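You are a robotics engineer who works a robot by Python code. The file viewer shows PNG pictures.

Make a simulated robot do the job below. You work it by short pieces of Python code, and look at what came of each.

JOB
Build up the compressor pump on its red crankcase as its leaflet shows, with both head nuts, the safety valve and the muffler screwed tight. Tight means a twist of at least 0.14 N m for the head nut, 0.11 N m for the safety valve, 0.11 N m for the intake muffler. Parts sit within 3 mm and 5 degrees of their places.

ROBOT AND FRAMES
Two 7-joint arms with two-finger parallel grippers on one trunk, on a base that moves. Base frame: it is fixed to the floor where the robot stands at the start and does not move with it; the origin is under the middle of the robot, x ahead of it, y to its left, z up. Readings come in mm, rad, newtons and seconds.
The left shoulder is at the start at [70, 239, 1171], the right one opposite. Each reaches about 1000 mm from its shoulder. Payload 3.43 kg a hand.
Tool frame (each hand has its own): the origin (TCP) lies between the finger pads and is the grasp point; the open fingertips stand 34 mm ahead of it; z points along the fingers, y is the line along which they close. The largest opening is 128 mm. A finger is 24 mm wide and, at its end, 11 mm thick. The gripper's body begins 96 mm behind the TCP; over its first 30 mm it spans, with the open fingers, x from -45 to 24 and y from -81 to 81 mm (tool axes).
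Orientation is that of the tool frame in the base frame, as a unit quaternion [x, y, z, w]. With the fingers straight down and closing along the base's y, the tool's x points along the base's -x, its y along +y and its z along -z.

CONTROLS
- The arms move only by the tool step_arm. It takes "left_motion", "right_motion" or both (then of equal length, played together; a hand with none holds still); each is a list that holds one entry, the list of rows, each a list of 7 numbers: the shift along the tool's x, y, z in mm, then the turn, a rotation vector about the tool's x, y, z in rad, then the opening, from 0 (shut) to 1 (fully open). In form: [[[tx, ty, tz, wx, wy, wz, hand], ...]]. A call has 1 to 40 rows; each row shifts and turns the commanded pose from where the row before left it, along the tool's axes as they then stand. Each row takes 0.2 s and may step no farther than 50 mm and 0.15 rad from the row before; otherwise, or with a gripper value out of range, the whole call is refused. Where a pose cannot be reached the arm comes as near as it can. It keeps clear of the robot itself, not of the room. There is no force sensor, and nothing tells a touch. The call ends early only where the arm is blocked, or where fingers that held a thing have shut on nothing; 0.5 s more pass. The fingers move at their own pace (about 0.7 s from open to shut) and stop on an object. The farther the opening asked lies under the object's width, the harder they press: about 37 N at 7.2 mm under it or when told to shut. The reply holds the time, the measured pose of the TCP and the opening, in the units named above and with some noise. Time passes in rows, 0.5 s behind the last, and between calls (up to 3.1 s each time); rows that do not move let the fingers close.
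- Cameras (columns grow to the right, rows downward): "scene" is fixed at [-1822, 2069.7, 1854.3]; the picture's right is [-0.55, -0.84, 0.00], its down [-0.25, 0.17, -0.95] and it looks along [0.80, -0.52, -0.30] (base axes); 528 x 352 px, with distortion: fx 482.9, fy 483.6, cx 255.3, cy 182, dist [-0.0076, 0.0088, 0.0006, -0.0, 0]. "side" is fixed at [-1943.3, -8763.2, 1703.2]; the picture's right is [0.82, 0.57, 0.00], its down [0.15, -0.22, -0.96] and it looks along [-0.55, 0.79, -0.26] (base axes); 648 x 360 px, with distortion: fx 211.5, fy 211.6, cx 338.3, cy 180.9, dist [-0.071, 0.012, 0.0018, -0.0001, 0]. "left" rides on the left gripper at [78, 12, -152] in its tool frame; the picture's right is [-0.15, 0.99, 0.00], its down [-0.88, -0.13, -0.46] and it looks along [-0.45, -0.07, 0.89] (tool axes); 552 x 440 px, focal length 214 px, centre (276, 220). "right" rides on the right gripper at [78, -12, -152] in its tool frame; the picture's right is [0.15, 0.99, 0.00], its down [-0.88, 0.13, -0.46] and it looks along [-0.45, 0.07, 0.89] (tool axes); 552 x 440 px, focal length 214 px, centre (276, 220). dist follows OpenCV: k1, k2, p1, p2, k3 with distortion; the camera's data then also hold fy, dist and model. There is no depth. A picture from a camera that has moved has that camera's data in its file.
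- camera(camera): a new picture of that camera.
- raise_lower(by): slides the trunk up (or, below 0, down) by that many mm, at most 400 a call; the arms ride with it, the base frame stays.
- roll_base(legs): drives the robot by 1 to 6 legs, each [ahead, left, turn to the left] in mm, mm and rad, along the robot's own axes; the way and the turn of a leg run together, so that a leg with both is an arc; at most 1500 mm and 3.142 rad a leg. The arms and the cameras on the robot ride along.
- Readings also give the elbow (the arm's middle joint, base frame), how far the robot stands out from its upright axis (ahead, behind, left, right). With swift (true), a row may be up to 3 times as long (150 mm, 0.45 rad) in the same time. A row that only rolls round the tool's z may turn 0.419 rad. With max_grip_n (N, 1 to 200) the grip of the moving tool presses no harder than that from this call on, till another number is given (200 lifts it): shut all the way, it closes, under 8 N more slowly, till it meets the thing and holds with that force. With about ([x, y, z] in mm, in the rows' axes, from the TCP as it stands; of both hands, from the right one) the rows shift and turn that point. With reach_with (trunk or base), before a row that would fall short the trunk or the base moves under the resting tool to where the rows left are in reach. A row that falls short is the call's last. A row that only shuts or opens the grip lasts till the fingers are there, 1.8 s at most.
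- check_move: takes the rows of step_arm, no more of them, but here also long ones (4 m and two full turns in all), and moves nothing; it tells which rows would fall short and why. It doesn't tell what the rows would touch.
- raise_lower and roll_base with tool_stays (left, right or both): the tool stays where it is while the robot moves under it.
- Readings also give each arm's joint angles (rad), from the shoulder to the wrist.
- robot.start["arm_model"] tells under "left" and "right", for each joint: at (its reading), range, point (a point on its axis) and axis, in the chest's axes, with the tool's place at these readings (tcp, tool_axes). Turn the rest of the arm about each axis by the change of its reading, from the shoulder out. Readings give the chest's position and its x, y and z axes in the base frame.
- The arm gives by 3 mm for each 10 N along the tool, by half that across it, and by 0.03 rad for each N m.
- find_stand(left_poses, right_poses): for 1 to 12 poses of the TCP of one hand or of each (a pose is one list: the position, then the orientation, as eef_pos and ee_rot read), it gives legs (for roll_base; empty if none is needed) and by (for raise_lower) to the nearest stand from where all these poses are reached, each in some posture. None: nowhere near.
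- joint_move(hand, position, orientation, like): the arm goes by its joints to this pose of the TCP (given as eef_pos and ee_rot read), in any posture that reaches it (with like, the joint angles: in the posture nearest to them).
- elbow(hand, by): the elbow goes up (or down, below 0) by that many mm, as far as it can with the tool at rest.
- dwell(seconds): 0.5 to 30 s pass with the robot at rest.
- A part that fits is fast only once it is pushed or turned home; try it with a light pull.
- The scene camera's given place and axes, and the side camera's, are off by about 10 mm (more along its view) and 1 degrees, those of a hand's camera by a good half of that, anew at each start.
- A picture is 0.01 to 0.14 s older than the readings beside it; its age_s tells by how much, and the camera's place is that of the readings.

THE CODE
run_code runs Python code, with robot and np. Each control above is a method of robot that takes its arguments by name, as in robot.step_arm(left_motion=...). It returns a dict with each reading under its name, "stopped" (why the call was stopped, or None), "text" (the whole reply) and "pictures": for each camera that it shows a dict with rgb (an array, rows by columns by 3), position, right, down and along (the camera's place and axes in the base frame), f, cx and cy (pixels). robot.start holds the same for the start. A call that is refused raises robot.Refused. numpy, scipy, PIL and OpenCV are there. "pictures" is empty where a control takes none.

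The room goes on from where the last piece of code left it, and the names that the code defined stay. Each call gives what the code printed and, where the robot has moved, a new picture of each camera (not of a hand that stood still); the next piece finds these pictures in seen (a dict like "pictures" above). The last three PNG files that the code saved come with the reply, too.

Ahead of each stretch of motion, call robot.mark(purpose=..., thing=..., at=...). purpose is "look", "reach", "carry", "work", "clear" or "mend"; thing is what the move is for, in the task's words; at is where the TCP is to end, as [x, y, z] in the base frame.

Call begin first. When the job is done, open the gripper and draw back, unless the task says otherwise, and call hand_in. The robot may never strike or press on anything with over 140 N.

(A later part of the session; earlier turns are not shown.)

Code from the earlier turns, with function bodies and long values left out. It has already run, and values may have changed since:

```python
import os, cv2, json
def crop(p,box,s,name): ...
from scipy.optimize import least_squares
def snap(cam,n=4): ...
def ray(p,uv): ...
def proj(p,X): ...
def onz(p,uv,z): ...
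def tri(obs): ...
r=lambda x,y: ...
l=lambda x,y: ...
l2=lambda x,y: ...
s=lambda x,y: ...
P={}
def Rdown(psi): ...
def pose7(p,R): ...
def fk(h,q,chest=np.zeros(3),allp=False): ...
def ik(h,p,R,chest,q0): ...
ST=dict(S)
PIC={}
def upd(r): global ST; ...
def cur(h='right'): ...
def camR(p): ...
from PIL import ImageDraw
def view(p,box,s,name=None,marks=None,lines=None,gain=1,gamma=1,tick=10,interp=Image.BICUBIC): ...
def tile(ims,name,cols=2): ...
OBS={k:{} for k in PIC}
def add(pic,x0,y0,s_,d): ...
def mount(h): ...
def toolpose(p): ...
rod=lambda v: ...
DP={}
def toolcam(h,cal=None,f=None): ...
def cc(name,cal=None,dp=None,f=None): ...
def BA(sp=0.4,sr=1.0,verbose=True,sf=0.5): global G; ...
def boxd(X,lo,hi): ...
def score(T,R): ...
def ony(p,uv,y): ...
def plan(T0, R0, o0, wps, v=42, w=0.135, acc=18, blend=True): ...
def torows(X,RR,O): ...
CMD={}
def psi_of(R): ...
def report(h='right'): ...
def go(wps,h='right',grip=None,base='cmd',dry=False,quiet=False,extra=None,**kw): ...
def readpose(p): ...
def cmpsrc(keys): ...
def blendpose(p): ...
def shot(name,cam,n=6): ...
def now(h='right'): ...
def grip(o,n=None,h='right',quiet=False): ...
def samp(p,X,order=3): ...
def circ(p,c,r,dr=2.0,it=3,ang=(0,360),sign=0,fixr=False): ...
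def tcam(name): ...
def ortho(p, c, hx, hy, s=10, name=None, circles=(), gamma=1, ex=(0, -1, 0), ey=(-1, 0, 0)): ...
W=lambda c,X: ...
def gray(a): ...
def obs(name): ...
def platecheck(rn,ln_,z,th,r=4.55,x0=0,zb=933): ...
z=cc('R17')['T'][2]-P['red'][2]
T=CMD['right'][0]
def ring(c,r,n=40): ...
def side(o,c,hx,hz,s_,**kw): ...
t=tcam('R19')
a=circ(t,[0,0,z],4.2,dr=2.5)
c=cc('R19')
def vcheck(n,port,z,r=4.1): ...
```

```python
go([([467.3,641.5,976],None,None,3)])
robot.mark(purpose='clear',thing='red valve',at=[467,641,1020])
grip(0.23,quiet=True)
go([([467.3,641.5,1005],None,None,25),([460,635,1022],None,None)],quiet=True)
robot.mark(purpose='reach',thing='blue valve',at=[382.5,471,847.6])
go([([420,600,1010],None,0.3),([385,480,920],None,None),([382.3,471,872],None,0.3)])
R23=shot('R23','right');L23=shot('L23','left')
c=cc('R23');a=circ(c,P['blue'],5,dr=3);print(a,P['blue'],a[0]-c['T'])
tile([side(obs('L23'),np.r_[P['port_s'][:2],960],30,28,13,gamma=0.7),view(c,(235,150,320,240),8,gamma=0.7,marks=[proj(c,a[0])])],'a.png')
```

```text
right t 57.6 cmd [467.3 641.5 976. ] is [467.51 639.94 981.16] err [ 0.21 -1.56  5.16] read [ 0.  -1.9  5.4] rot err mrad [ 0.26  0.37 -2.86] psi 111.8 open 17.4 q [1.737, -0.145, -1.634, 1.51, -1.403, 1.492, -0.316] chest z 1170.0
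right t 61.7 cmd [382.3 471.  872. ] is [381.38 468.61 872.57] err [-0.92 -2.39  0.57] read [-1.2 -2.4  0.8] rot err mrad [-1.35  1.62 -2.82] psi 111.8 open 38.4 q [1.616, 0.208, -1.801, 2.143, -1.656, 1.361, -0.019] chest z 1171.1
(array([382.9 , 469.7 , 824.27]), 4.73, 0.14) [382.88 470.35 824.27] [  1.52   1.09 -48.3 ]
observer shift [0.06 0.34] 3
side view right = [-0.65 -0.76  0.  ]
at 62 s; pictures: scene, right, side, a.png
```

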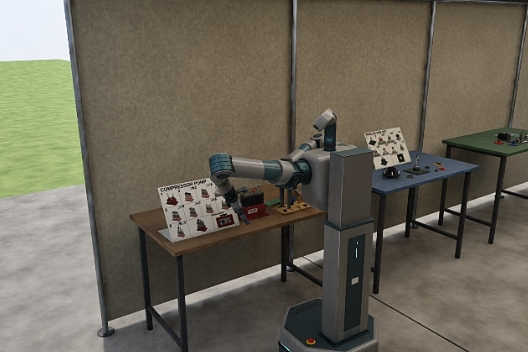

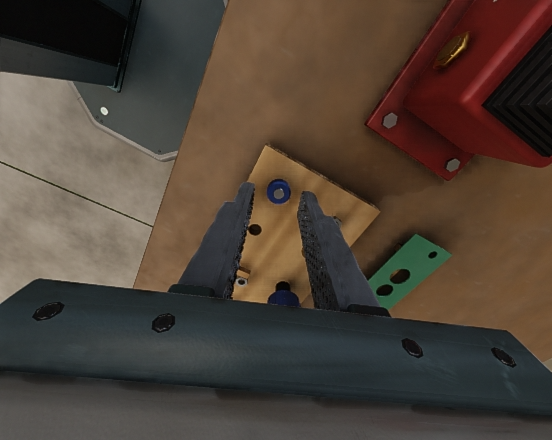

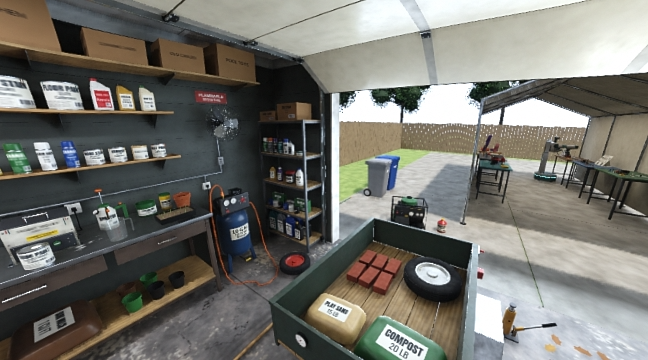

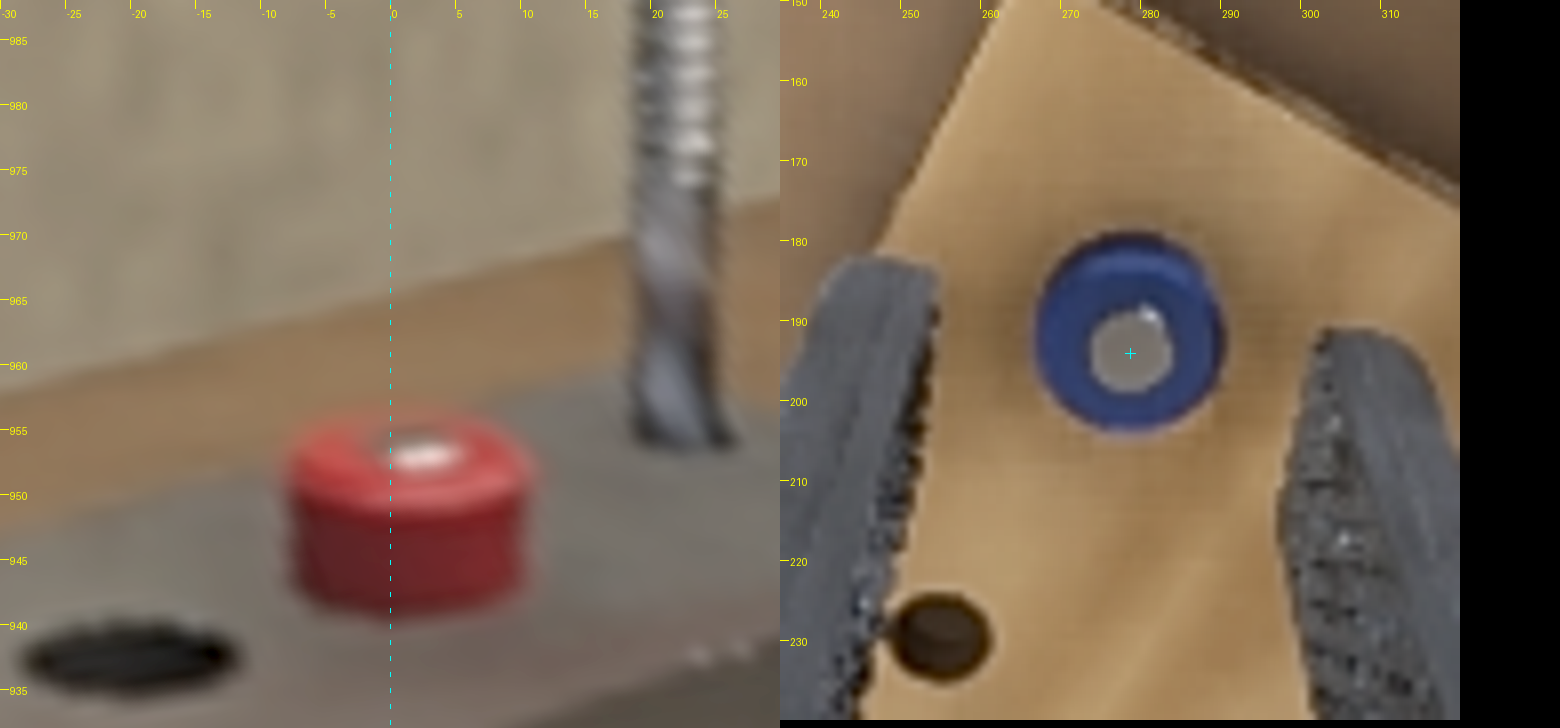

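```python
robot.mark(purpose='reach',thing='blue valve',at=[383.8,472.1,849])
go([([383.8,472.1,858],None,0.29,12),([383.8,472.1,849],None,None,7)])
R24=shot('R24','right');t=tcam('R24');z=cc('R24')['T'][2]-P['blue'][2];a=circ(t,[0,0,z],4.8,dr=2.5);print(a)
assert a[2]<0.3 and np.abs(a[0][:2]).max()<2.5
grip(0.07,37)
R25=shot('R25','right');a=circ(tcam('R25'),[0,0,z],4.8,dr=2.5);print(a)
assert 19<ST['right_opening']<24
tg=np.r_[P['port_b'][:2]+[-0.4,-0.4]-Rdown(112)[:2,0]*a[0][0]+[-0.3,1.2],1000]
robot.mark(purpose='carry',thing='blue valve',at=[float(tg[0]),float(tg[1]),979])
T=CMD['right'][0]
go([(T+[0,0,30],None,None,20),([395,535,975],None,None),([440,640,1018],None,None),(tg+[-1.5,-2,12],None,None,25),(tg,None,None,12)])
R26=shot('R26','right');L26=shot('L26','left')
t=tcam('R26');a=circ(t,[0,0,z],4.8,dr=2.5);c=cc('R26');print(a,W(c,a[0]))
side(obs('L26'),np.r_[P['port_b'][:2],960],35,32,13,gamma=0.7).save('a.png')
view(c,(215,65,355,305),6,'b.png',gamma=0.7,marks=[proj(c,P[n]) for n in P],lines=[proj(c,ring(P['port_b'],8.44))])
```

```text
right t 62.7 cmd [383.8 472.1 849. ] is [382.69 469.84 849.71] err [-1.11 -2.26  0.71] read [-1.3 -2.7  0.5] rot err mrad [-1.16  1.57 -2.71] psi 111.8 open 38.3 q [1.58, 0.201, -1.829, 2.126, -1.702, 1.349, -0.021] chest z 1171.1
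(array([ 0.19,  0.27, 25.44]), 4.71, 0.12)
right t 63.3 cmd [383.8 472.1 849. ] is [383.19 470.14 849.64] err [-0.61 -1.96  0.64] read [-0.8 -2.4  0.4] rot err mrad [-1.14  1.31 -2.85] psi 111.8 open 20.4 q [1.58, 0.201, -1.829, 2.124, -1.702, 1.349, -0.021] chest z 1171.1
(array([-0.09, -0.02, 25.44]), 4.73, 0.06)
right t 66.1 cmd [ 466.99  666.23 1000.  ] is [468.76 664.8  999.71] err [ 1.77 -1.43 -0.29] read [ 1.91 -1.43 -0.4 ] rot err mrad [-2.74  2.27 -3.04] psi 111.8 open 20.4 q [1.765, -0.202, -1.611, 1.421, -1.374, 1.522, -0.344] chest z 1170.0
(array([-0.16, -0.07, 25.44]), 4.71, 0.06) [468.7  664.55 974.27]
observer shift [-0.06  0.26] 3
side view right = [-0.6 -0.8  0. ]
at 66 s; pictures: scene, right, side, a.png, b.png
```

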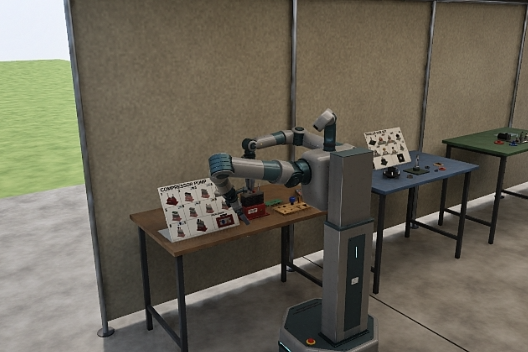

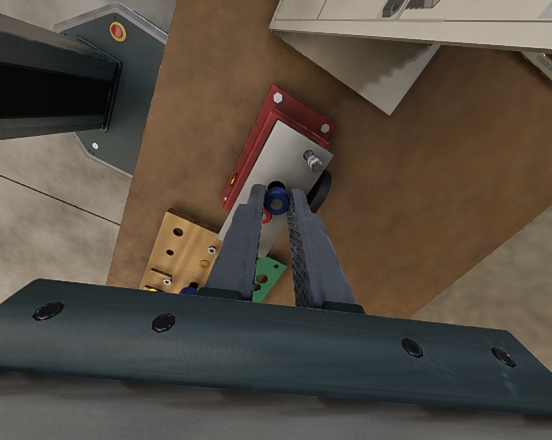

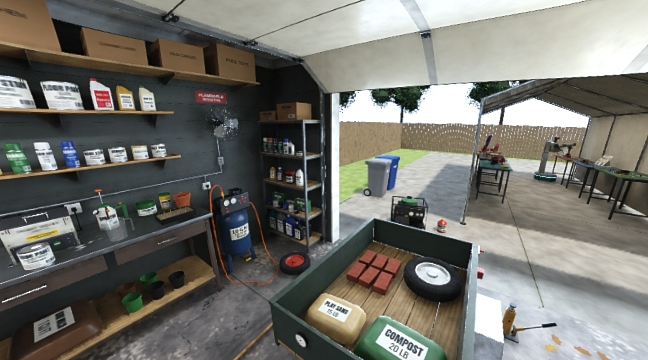

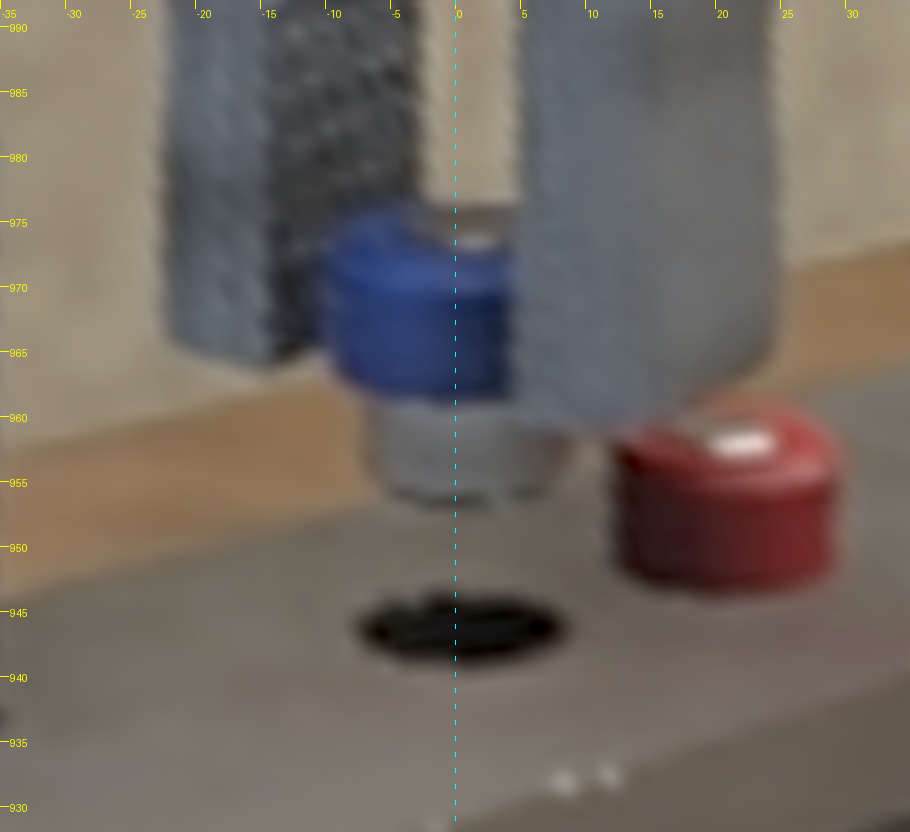

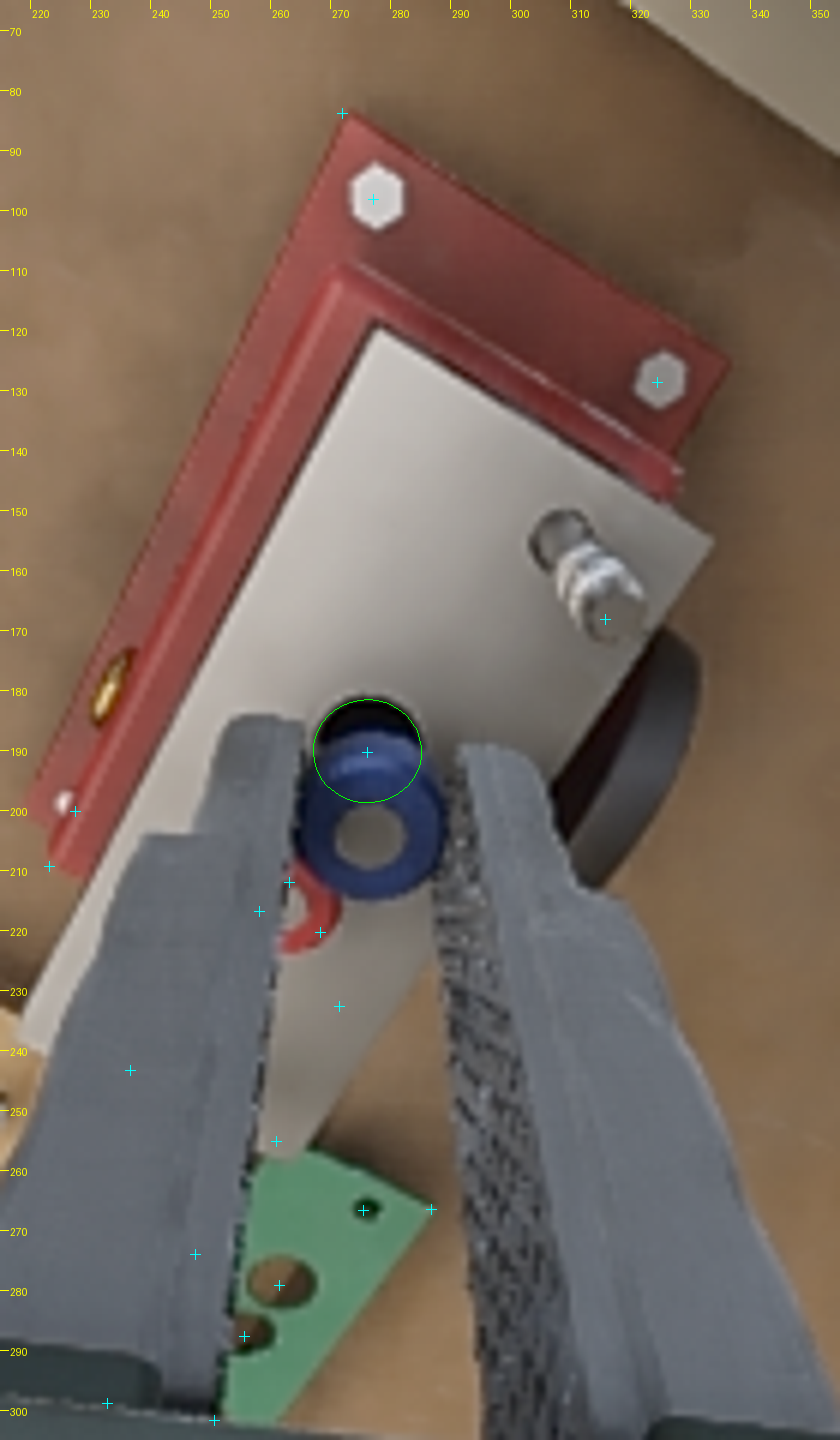

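```python
robot.mark(purpose='work',thing='blue valve',at=[466,667.4,979])
go([([466,667.4,992],None,None,5),([466,667.4,981],None,None,3.5)])
assert now()[0][2]<984
go([([466,667.4,970.5],None,None,3.5)])
vcheck(27,'port_b',z,4.7);os.replace('a.png','b.png')
go([([466,667.4,982],None,None,5)])
vcheck(28,'port_b',z,4.7)
```

```text
right t 67.4 cmd [466.  667.4 981. ] is [466.93 665.75 982.39] err [ 0.93 -1.65  1.39] read [ 0.9 -2.1  1.5] rot err mrad [-1.33  1.03 -2.34] psi 111.9 open 20.4 q [1.74, -0.206, -1.632, 1.433, -1.395, 1.499, -0.33] chest z 1170.0
right t 68.5 cmd [466.  667.4 970.5] is [466.54 665.67 979.93] err [ 0.54 -1.73  9.43] read [ 0.5 -2.   9.3] rot err mrad [ 0.63  0.58 -3.24] psi 111.8 open 20.4 q [1.735, -0.208, -1.634, 1.428, -1.4, 1.497, -0.333] chest z 1169.9
(array([-0.14, -0.05, 25.44]), 4.73, 0.07) [466.53 665.54 954.49]
observer shift [-0.03  0.62] 3
side view right = [-0.6 -0.8  0. ]
right t 69.6 cmd [466.  667.4 982. ] is [465.63 666.07 982.03] err [-0.37 -1.33  0.03] read [-0.7 -1.5 -0.3] rot err mrad [-4.35  1.41 -4.01] psi 111.8 open 20.4 q [1.74, -0.209, -1.632, 1.429, -1.395, 1.503, -0.332] chest z 1169.9
(array([-0.15, -0.04, 25.44]), 4.71, 0.07) [465.61 665.81 956.59]
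observer shift [0.2  0.23] 3
side view right = [-0.6 -0.8  0. ]
at 70 s; pictures: scene, right, side, b.png, a.png
```

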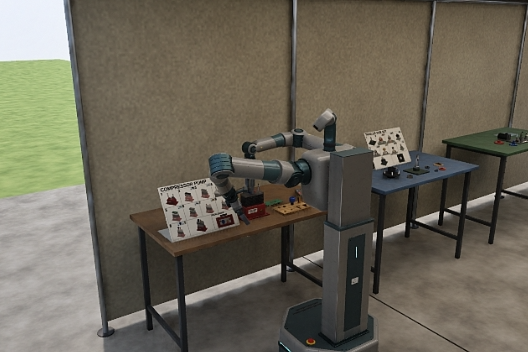

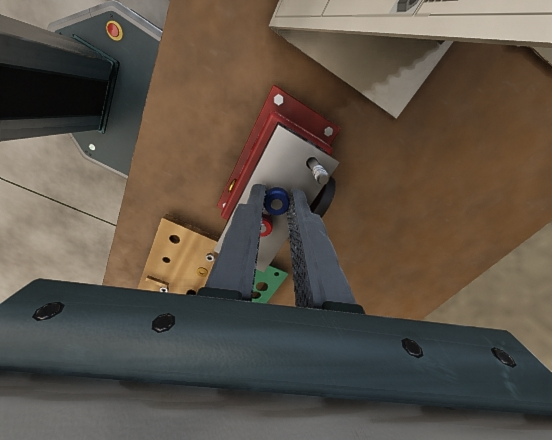

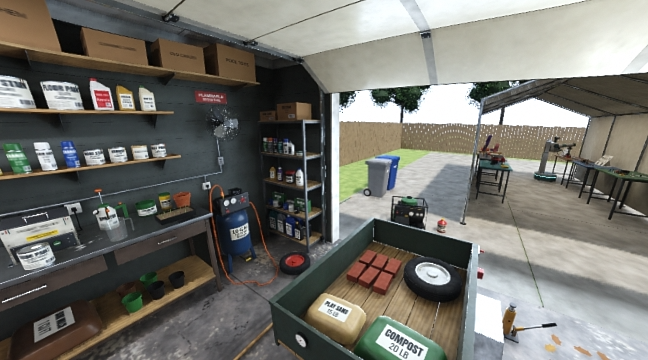

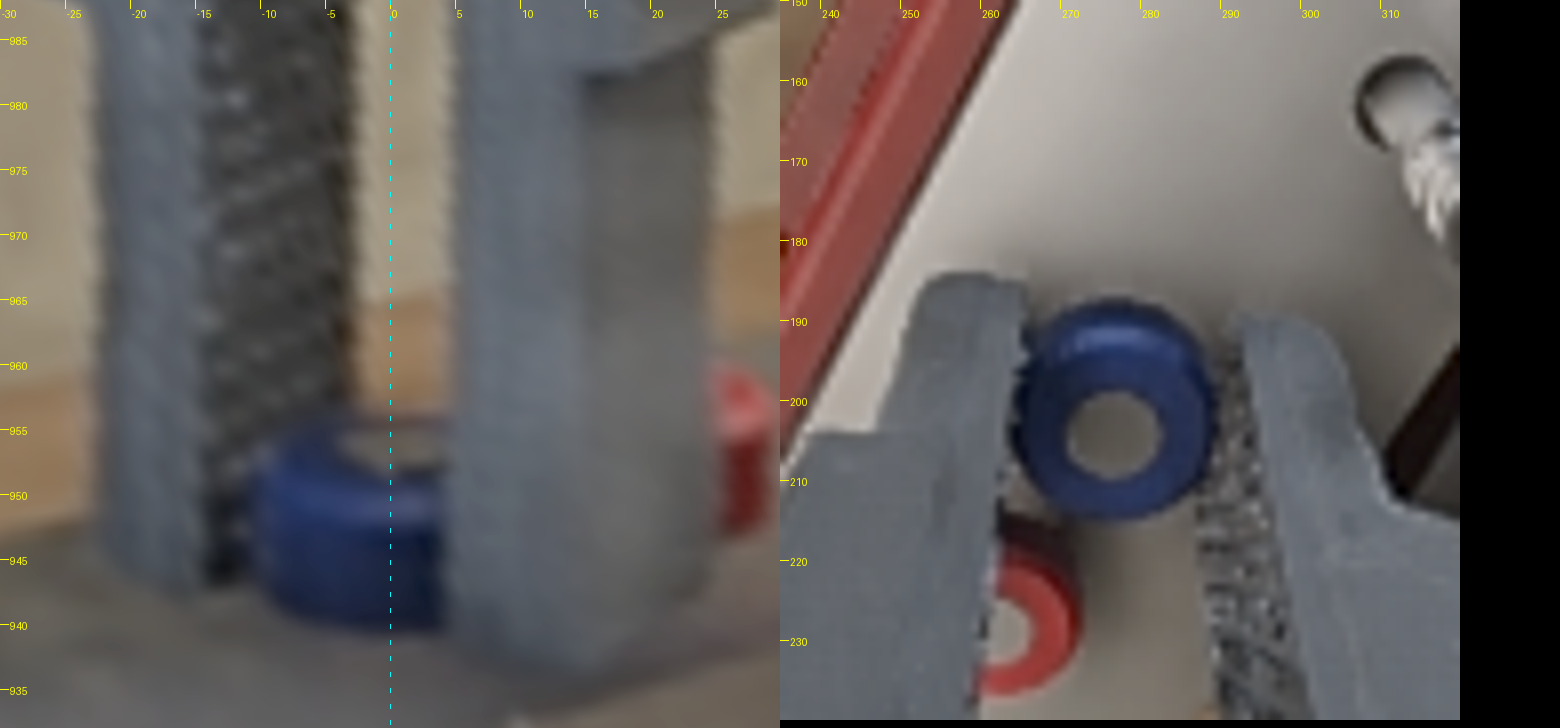

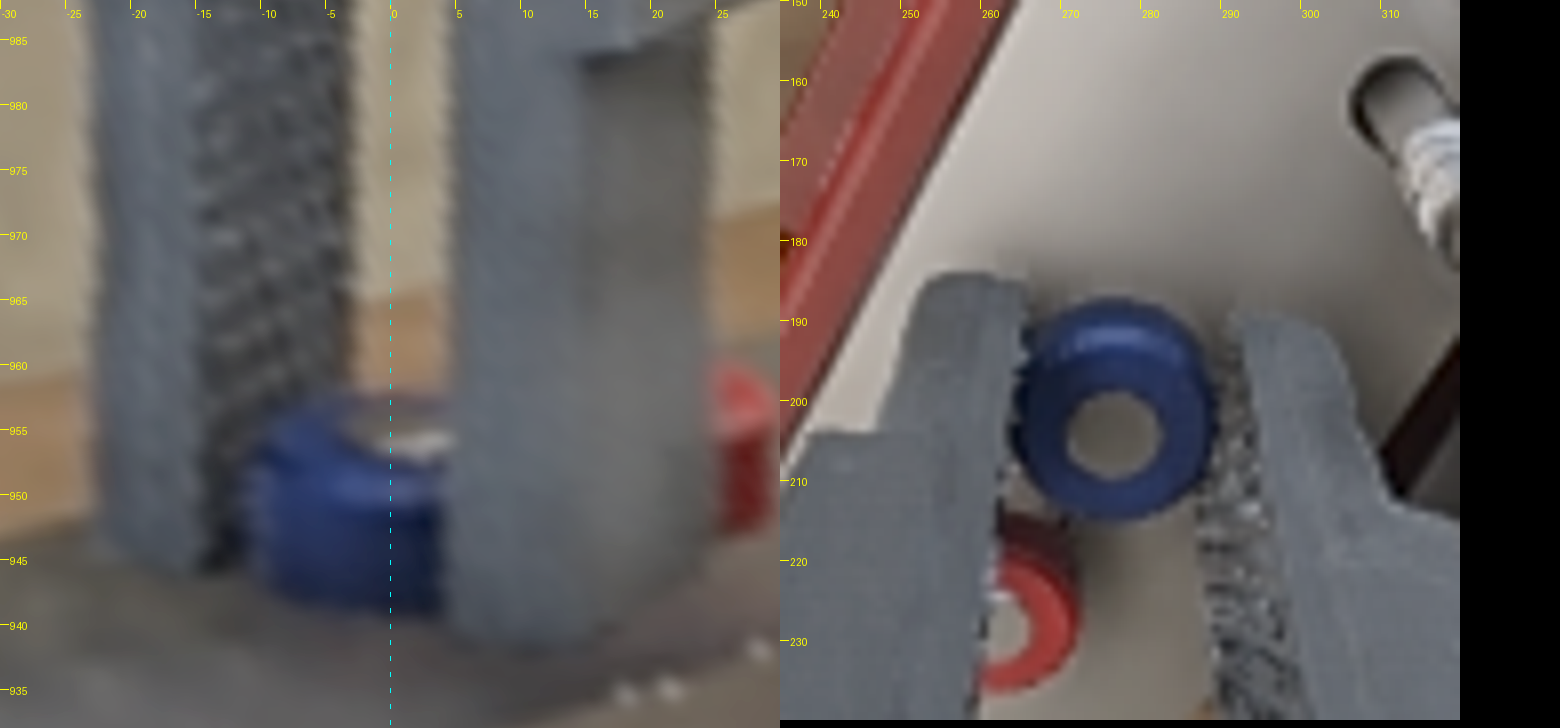

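```python
def sidearr(o,c,hx,hz,s_):
    d=np.array(c)-o['position'];e=np.array([d[1],-d[0],0]);e/=np.linalg.norm(e)
    u=(np.arange(int(2*hx*s_))+0.5)/s_-hx;v=(np.arange(int(2*hz*s_))+0.5)/s_-hz
    return samp(o,np.array(c,float)+u[None,:,None]*e+v[:,None,None]*np.array([0,0,-1.])).astype(np.float32)
def sshift(n1,n2,c,hx,hz):
    a=sidearr(obs(n1),c,hx,hz,10);b=sidearr(obs(n2),c,hx+3,hz+5,10);m=cv2.matchTemplate(b,a,cv2.TM_CCOEFF_NORMED);_,v,_,l_=cv2.minMaxLoc(m);return round(l_[0]/10-3,1),round(5-l_[1]/10,1),round(v,2)
for n in('L27','L28'):
    print(n,'left end',sshift('L26',n,[455,717,938],18,10),'right end',sshift('L26',n,[442,590,940],8,10),'stud',sshift('L26',n,[475,706,983],6,8))
print('blue',sshift('L27','L28',[471,670,948],6,9))
tile([side(obs(n),[460,680,950],60,25,10,gamma=0.7) for n in('L27','L28')],'a.png',1)
```

```text
L27 left end (-0.1, -0.5, 0.92) right end (-0.3, -0.2, 0.98) stud (-0.5, 0.1, 0.94)
L28 left end (0.1, -0.4, 0.93) right end (0.0, -0.1, 1.0) stud (-0.1, -0.1, 0.94)
blue (-0.2, 1.4, 0.86)
side view right = [-0.58 -0.81  0.  ]
side view right = [-0.58 -0.81  0.  ]
at 70 s; pictures: a.png
```

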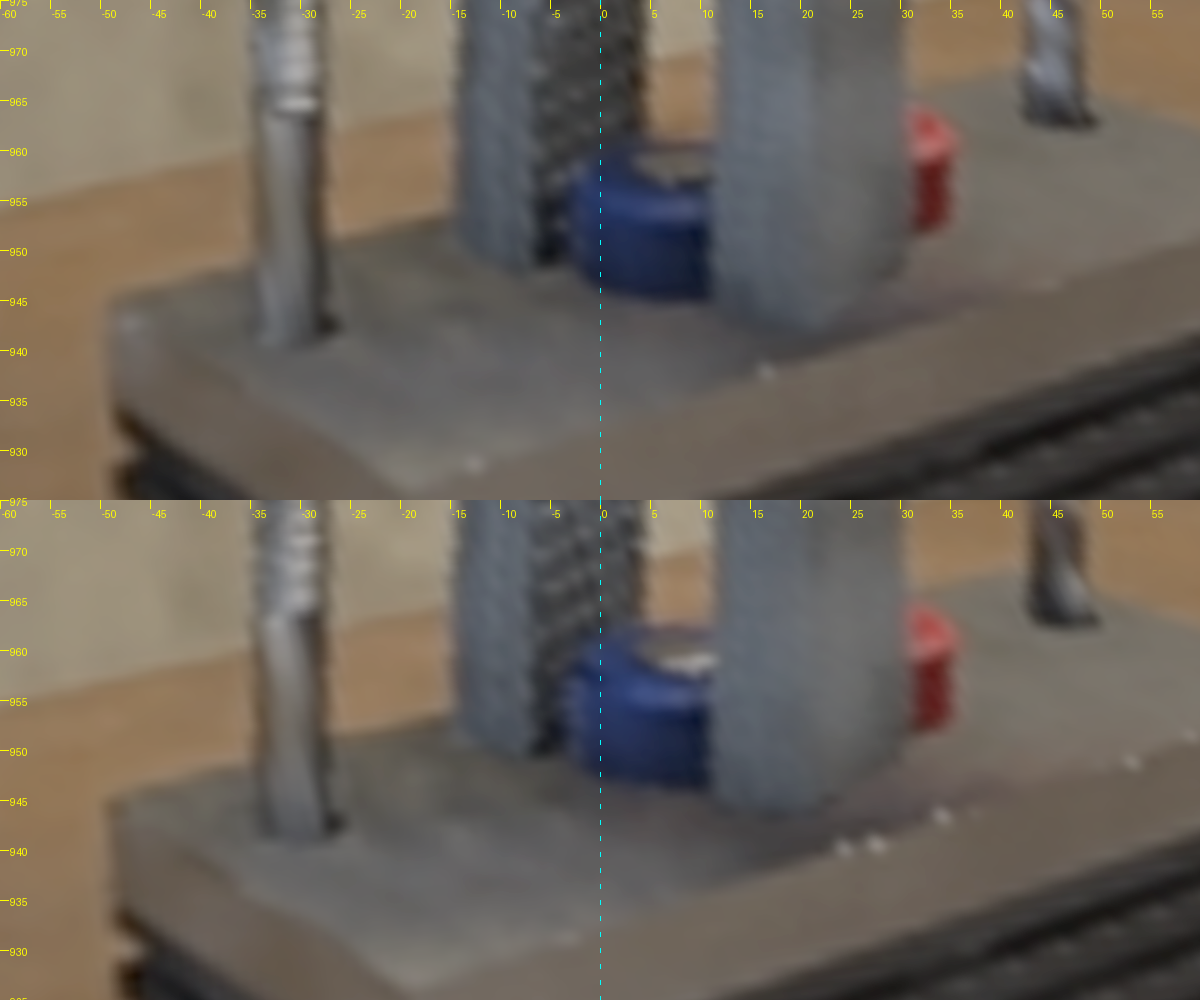

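```python
go([([466.6,667.2,977.5],None,None,3)],quiet=True)
robot.mark(purpose='clear',thing='blue valve',at=[467,667,1035])
grip(0.25,quiet=True)
go([([466.6,667.2,1015],None,None,25),([474,660,1035],None,None)],quiet=True)
d=P['gask_h']-P['gask_h2'];ps=np.degrees(np.arctan2(d[1],d[0]))%360;cg=(P['gask_h']+P['gask_h2'])/2-9*Rdown(ps)[:,1];print(cg,ps)
robot.mark(purpose='reach',thing='gasket',at=[float(cg[0]),float(cg[1]),842])
go([([520,600,1035],Rdown(106),0.35),([556,470,940],Rdown(ps+2),0.55),([cg[0],cg[1]+1.5,875],Rdown(ps),0.56)])
R29=shot('R29','right');L29=shot('L29','left')
c=cc('R29');hs=[circ(c,P[n],4.7,sign=1,dr=3) for n in('gask_h','gask_h2')];print(hs,P['gask_h'],P['gask_h2'])
side(obs('L29'),[468,652,950],70,40,8,gamma=0.7).save('a.png')
view(c,(190,90,370,270),6,'b.png',gamma=0.7)
```

```text
[561.04 438.48 813.76] 91.55995205113346
right t 75.2 cmd [561.04 439.98 875.  ] is [560.54 437.72 875.89] err [-0.5  -2.26  0.89] read [-0.24 -2.18  0.8 ] rot err mrad [ 1.9  -1.57 -0.04] psi 91.6 open 72.5 q [1.602, 0.281, -1.766, 1.665, -1.562, 1.377, -0.223] chest z 1170.1
[(array([568.66, 492.11, 813.78]), 4.71, 0.06), (array([571.61, 384.41, 813.75]), 4.79, 0.08)] [568.56 492.69 813.78] [571.5  384.76 813.75]
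observer shift [0.07 0.25] 3
side view right = [-0.63 -0.78  0.  ]
at 75 s; pictures: scene, right, side, a.png, b.png
```

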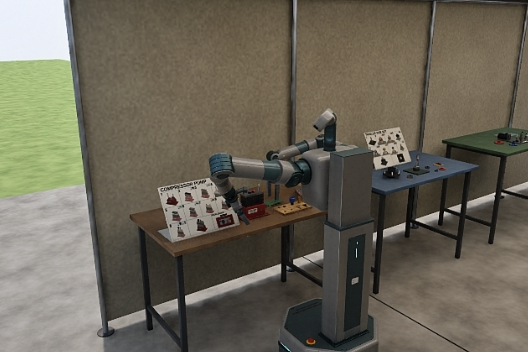

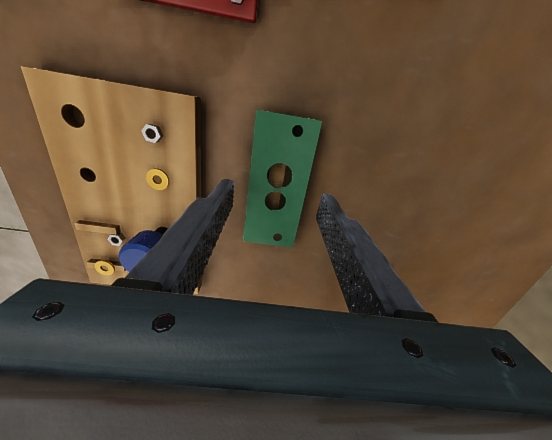

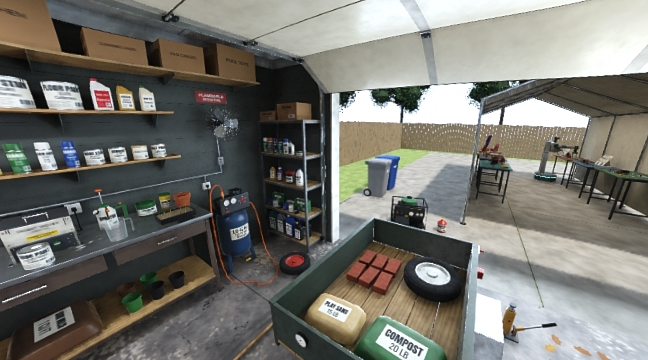

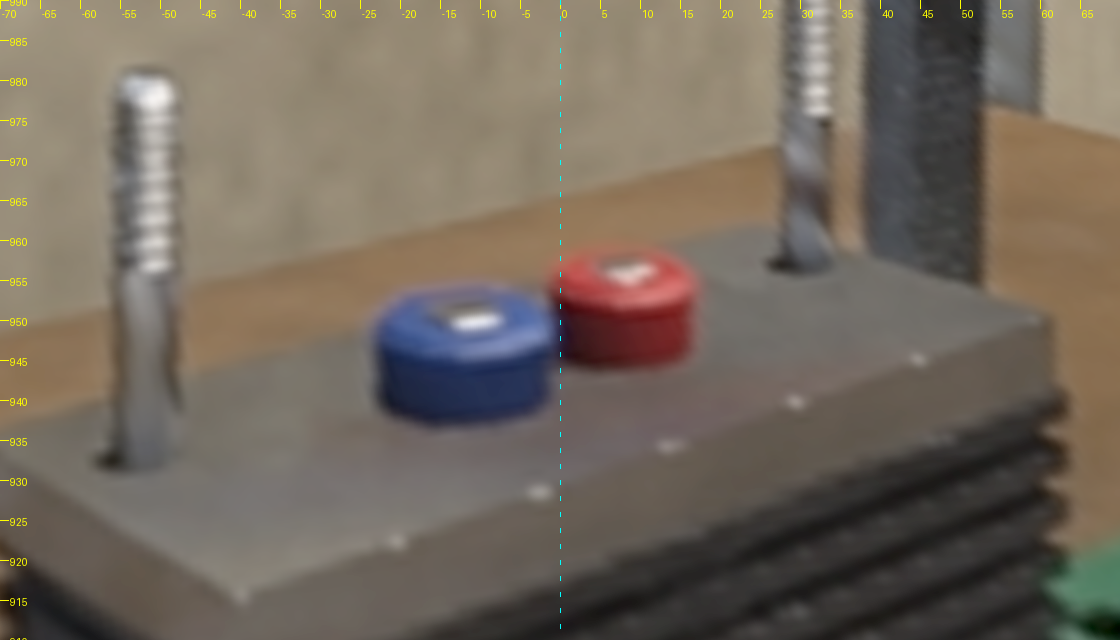

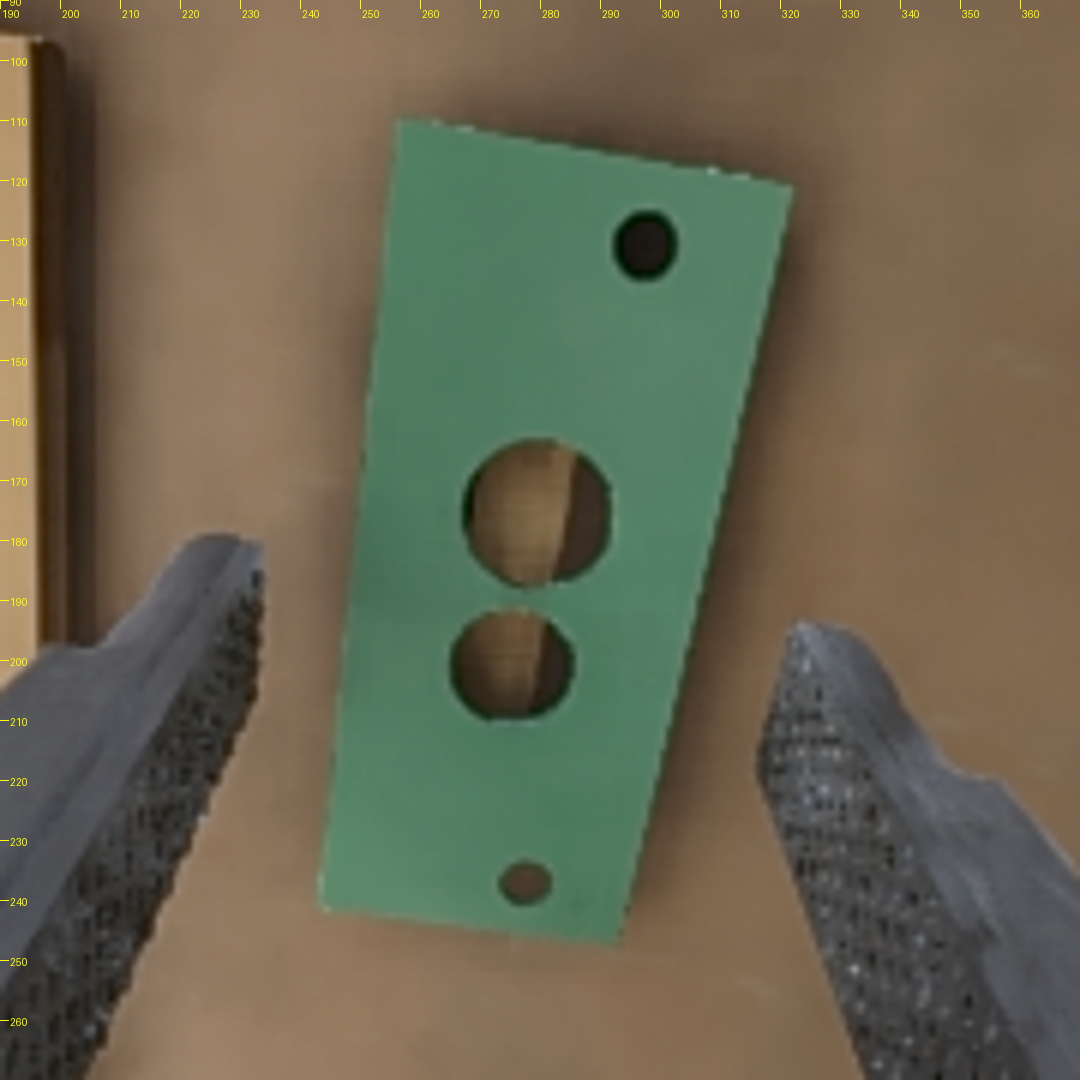

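```python
robot.mark(purpose='reach',thing='gasket',at=[561.6,440.5,842.4])
go([([561.6,440.5,852],None,0.53,14),([561.6,440.5,842.4],None,None,8)])
R30=shot('R30','right');t=tcam('R30');z=cc('R30')['T'][2]-cg[2];hs=[circ(t,[x,9,z],4.75,sign=1,dr=3) for x in(53.9,-53.9)];print(hs)
assert max(h[2] for h in hs)<0.25
grip(0.36,16)
R31=shot('R31','right');t=tcam('R31');hs=[circ(t,[x,9,z],4.75,sign=1,dr=3) for x in(53.9,-53.9)];print(hs)
assert max(h[2] for h in hs)<0.25 and 52<ST['right_opening']<58
x0=(hs[0][0][0]+hs[1][0][0])/2
tg=np.array([467.5,654.3-x0,1027])
robot.mark(purpose='carry',thing='gasket',at=[float(tg[0]),float(tg[1]),976])
T=CMD['right'][0]
go([(T+[0,0,30],None,None,25),([555,485,990],None,None),([525,560,1045],None,None),(tg+[3,-5,14],Rdown(91.5),None),(tg,None,None,12)])
R32=shot('R32','right');L32=shot('L32','left')
hs=platecheck('R32','L32',z,2,r=4.75,x0=x0,zb=944)
```

```text
right t 76.5 cmd [561.6 440.5 842.4] is [561.94 438.91 843.47] err [ 0.34 -1.59  1.07] read [ 0.7 -2.1  1.5] rot err mrad [ 2.18 -1.37  0.34] psi 91.6 open 68.3 q [1.553, 0.269, -1.791, 1.639, -1.606, 1.344, -0.23] chest z 1170.1
[(array([52.87,  8.13, 29.71]), 4.77, 0.07), (array([-55.74,   8.12,  29.71]), 4.9, 0.07)]
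right t 77.7 cmd [561.6 440.5 842.4] is [562.27 438.59 843.71] err [ 0.67 -1.91  1.31] read [ 0.7 -2.3  1.5] rot err mrad [-0.31  1.7   0.3 ] psi 91.6 open 55.7 q [1.553, 0.269, -1.791, 1.635, -1.604, 1.347, -0.232] chest z 1170.1
[(array([52.6 ,  9.11, 29.71]), 4.69, 0.07), (array([-55.91,   9.07,  29.71]), 4.93, 0.07)]
right t 80.7 cmd [ 467.5   655.95 1027.  ] is [ 466.12  657.   1027.48] err [-1.38  1.05  0.48] read [-1.5   1.15  0.6 ] rot err mrad [-1.6   0.88  1.3 ] psi 91.6 open 55.7 q [1.822, -0.183, -1.607, 1.442, -1.316, 1.522, 0.009] chest z 1170.8
[(array([51.52,  9.34, 29.71]), 3.89, 0.15), (array([-54.92,   8.63,  29.71]), 4.36, 0.18)]
observer shift [-0.01  0.25] 3
holes [array([474.01, 708.71, 995.68]), array([476.23, 602.29, 995.85])]
at 81 s; pictures: scene, right, side, a.png, b.png
```

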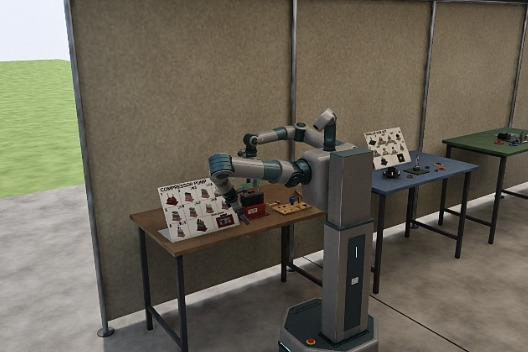

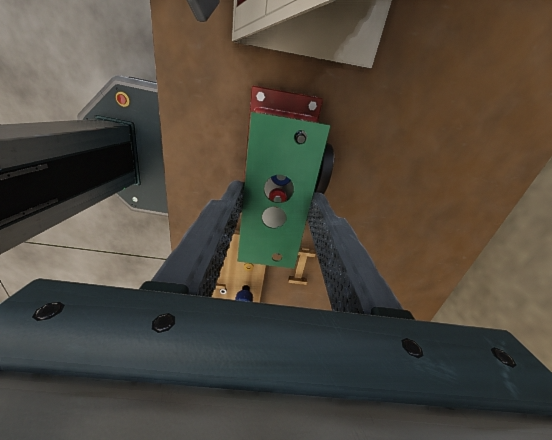

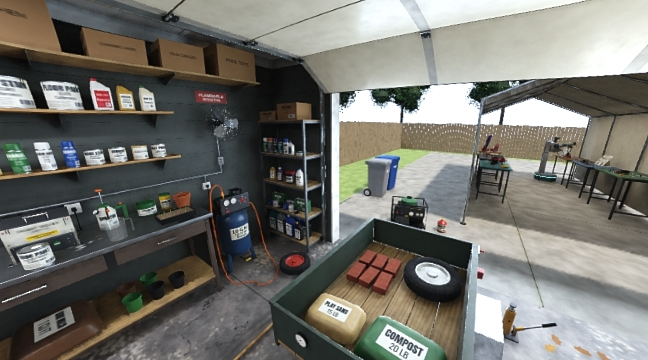

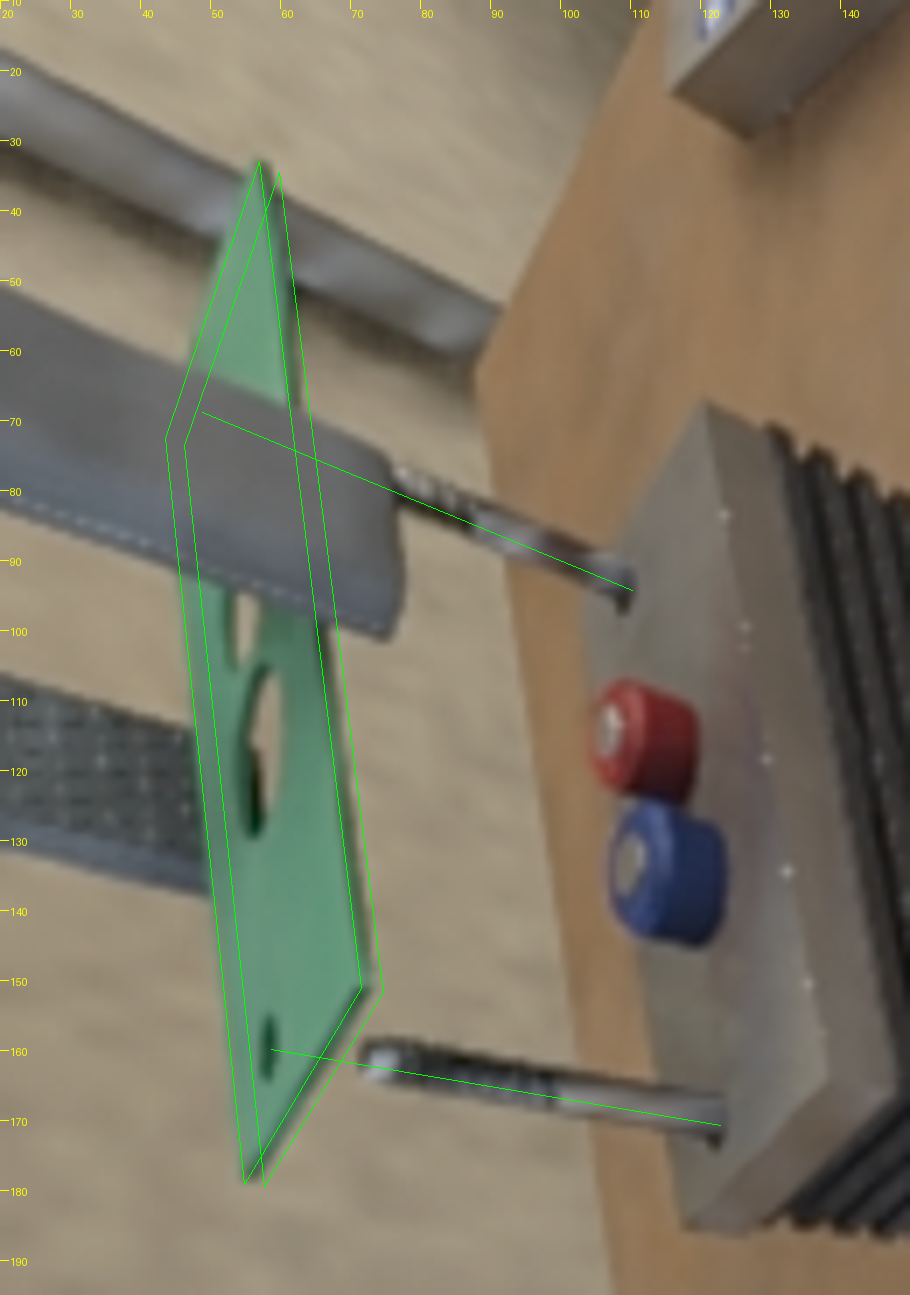

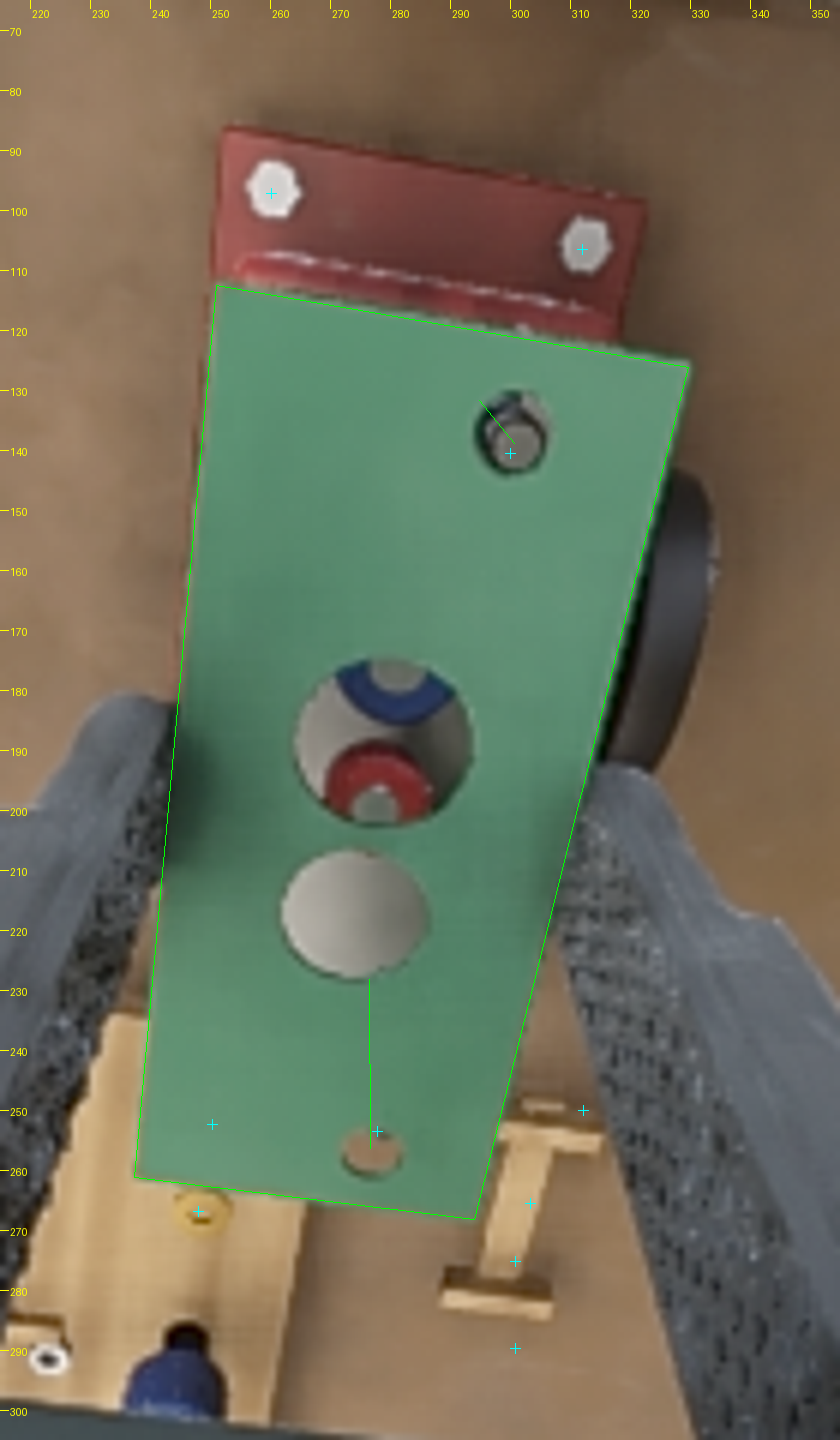

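```python
def fix(name,x0,y0,s_,d,auto=()):
    add(name,x0,y0,s_,d);c=cc(name)
    for n in auto:
        f_=circ(c,P[n],5.5,sign=-1);OBS[name][n]=proj(c,f_[0])
    ns=[n for n in OBS[name] if n in P];X=np.array([P[n] for n in ns]);U=np.array([OBS[name][n] for n in ns])
    s2=least_squares(lambda dp:np.r_[((proj(cc(name,dp=dp),X)-U)/0.25).ravel(),dp[:3]/0.8,dp[3:]/1.5],np.zeros(6));DP[name]=s2.x
    print(name,'dp',s2.x,'res',s2.fun[:-6]*0.25,'T',cc(name)['T'],'true-cmd',cc(name)['T']-PIC[name]['cmd'][0]);return cc(name)
c=fix('R32',215,65,6,dict(stud2_top=(514,444),washer2=(202,1213),nut1=(48,1360)),auto=('bolt3','bolt4'))
zg=28.5;t=tcam('R31');hs=[circ(t,[x,9,zg],4.75,sign=1,dr=3) for x in(52.7,-55)];print(hs)
print(W(c,[h[0] for h in hs]),P['stud2_top'],P['stud_top'])
o=obs('L32');print((proj(o,W(c,hs[0][0]))-[20,10])*7)
print(circ(t,[11.8,0,zg],12.3),circ(t,[-14,0,zg],10.7))
```

```text
R32 dp [-0.24 -1.13 -0.44  1.21  1.07 -0.91] res [ 0.08  0.18 -0.18 -0.26  0.04 -0.   -0.03 -0.04 -0.09 -0.  ] T [ 465.87  655.87 1027.04] true-cmd [-1.63 -0.08  0.04]
[(array([52.72,  8.95, 28.5 ]), 4.65, 0.07), (array([-55.  ,   8.92,  28.5 ]), 4.89, 0.07)]
[[473.37 708.8  998.5 ]
 [476.2  601.12 998.54]] [475.16 706.48 987.1 ] [478.24 597.88 986.99]
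[ 264.15 1046.96]
(array([11.78, -0.06, 28.5 ]), 11.91, 0.05) (array([-14.08,  -0.11,  28.5 ]), 10.38, 0.09)
at 81 s; pictures: none, as the robot has not moved
```

```python
go([([469.3,653.6,1022],None,None,4),([469.3,653.6,1010],None,None,4)])
R33=shot('R33','right');t=tcam('R33');a=circ(t,[11.8,0,zg],11.9);b=circ(t,[-14.1,0,zg],10.4);print(a,b)
dif=np.abs(R33['rgb'][116:124,258:290].astype(float)-R32['rgb'][116:124,258:290]).mean();print(dif)
L33=shot('L33','left')
tile([view(L33,(40,20,150,195),5,gamma=0.7),view(R33,(215,85,355,305),4,gamma=0.7)],'a.png')
```

```text
right t 82.1 cmd [ 469.3  653.6 1010. ] is [ 467.4   652.77 1011.03] err [-1.9  -0.83  1.03] read [-2.1 -1.1  0.9] rot err mrad [-0.96  1.55  1.91] psi 91.6 open 55.7 q [1.801, -0.175, -1.627, 1.456, -1.335, 1.503, 0.01] chest z 1170.8
(array([11.76, -0.04, 28.5 ]), 11.96, 0.11) (array([-13.84,   0.25,  28.5 ]), 10.05, 0.1)
8.740885416666666
at 82 s; pictures: scene, right, side, a.png
```

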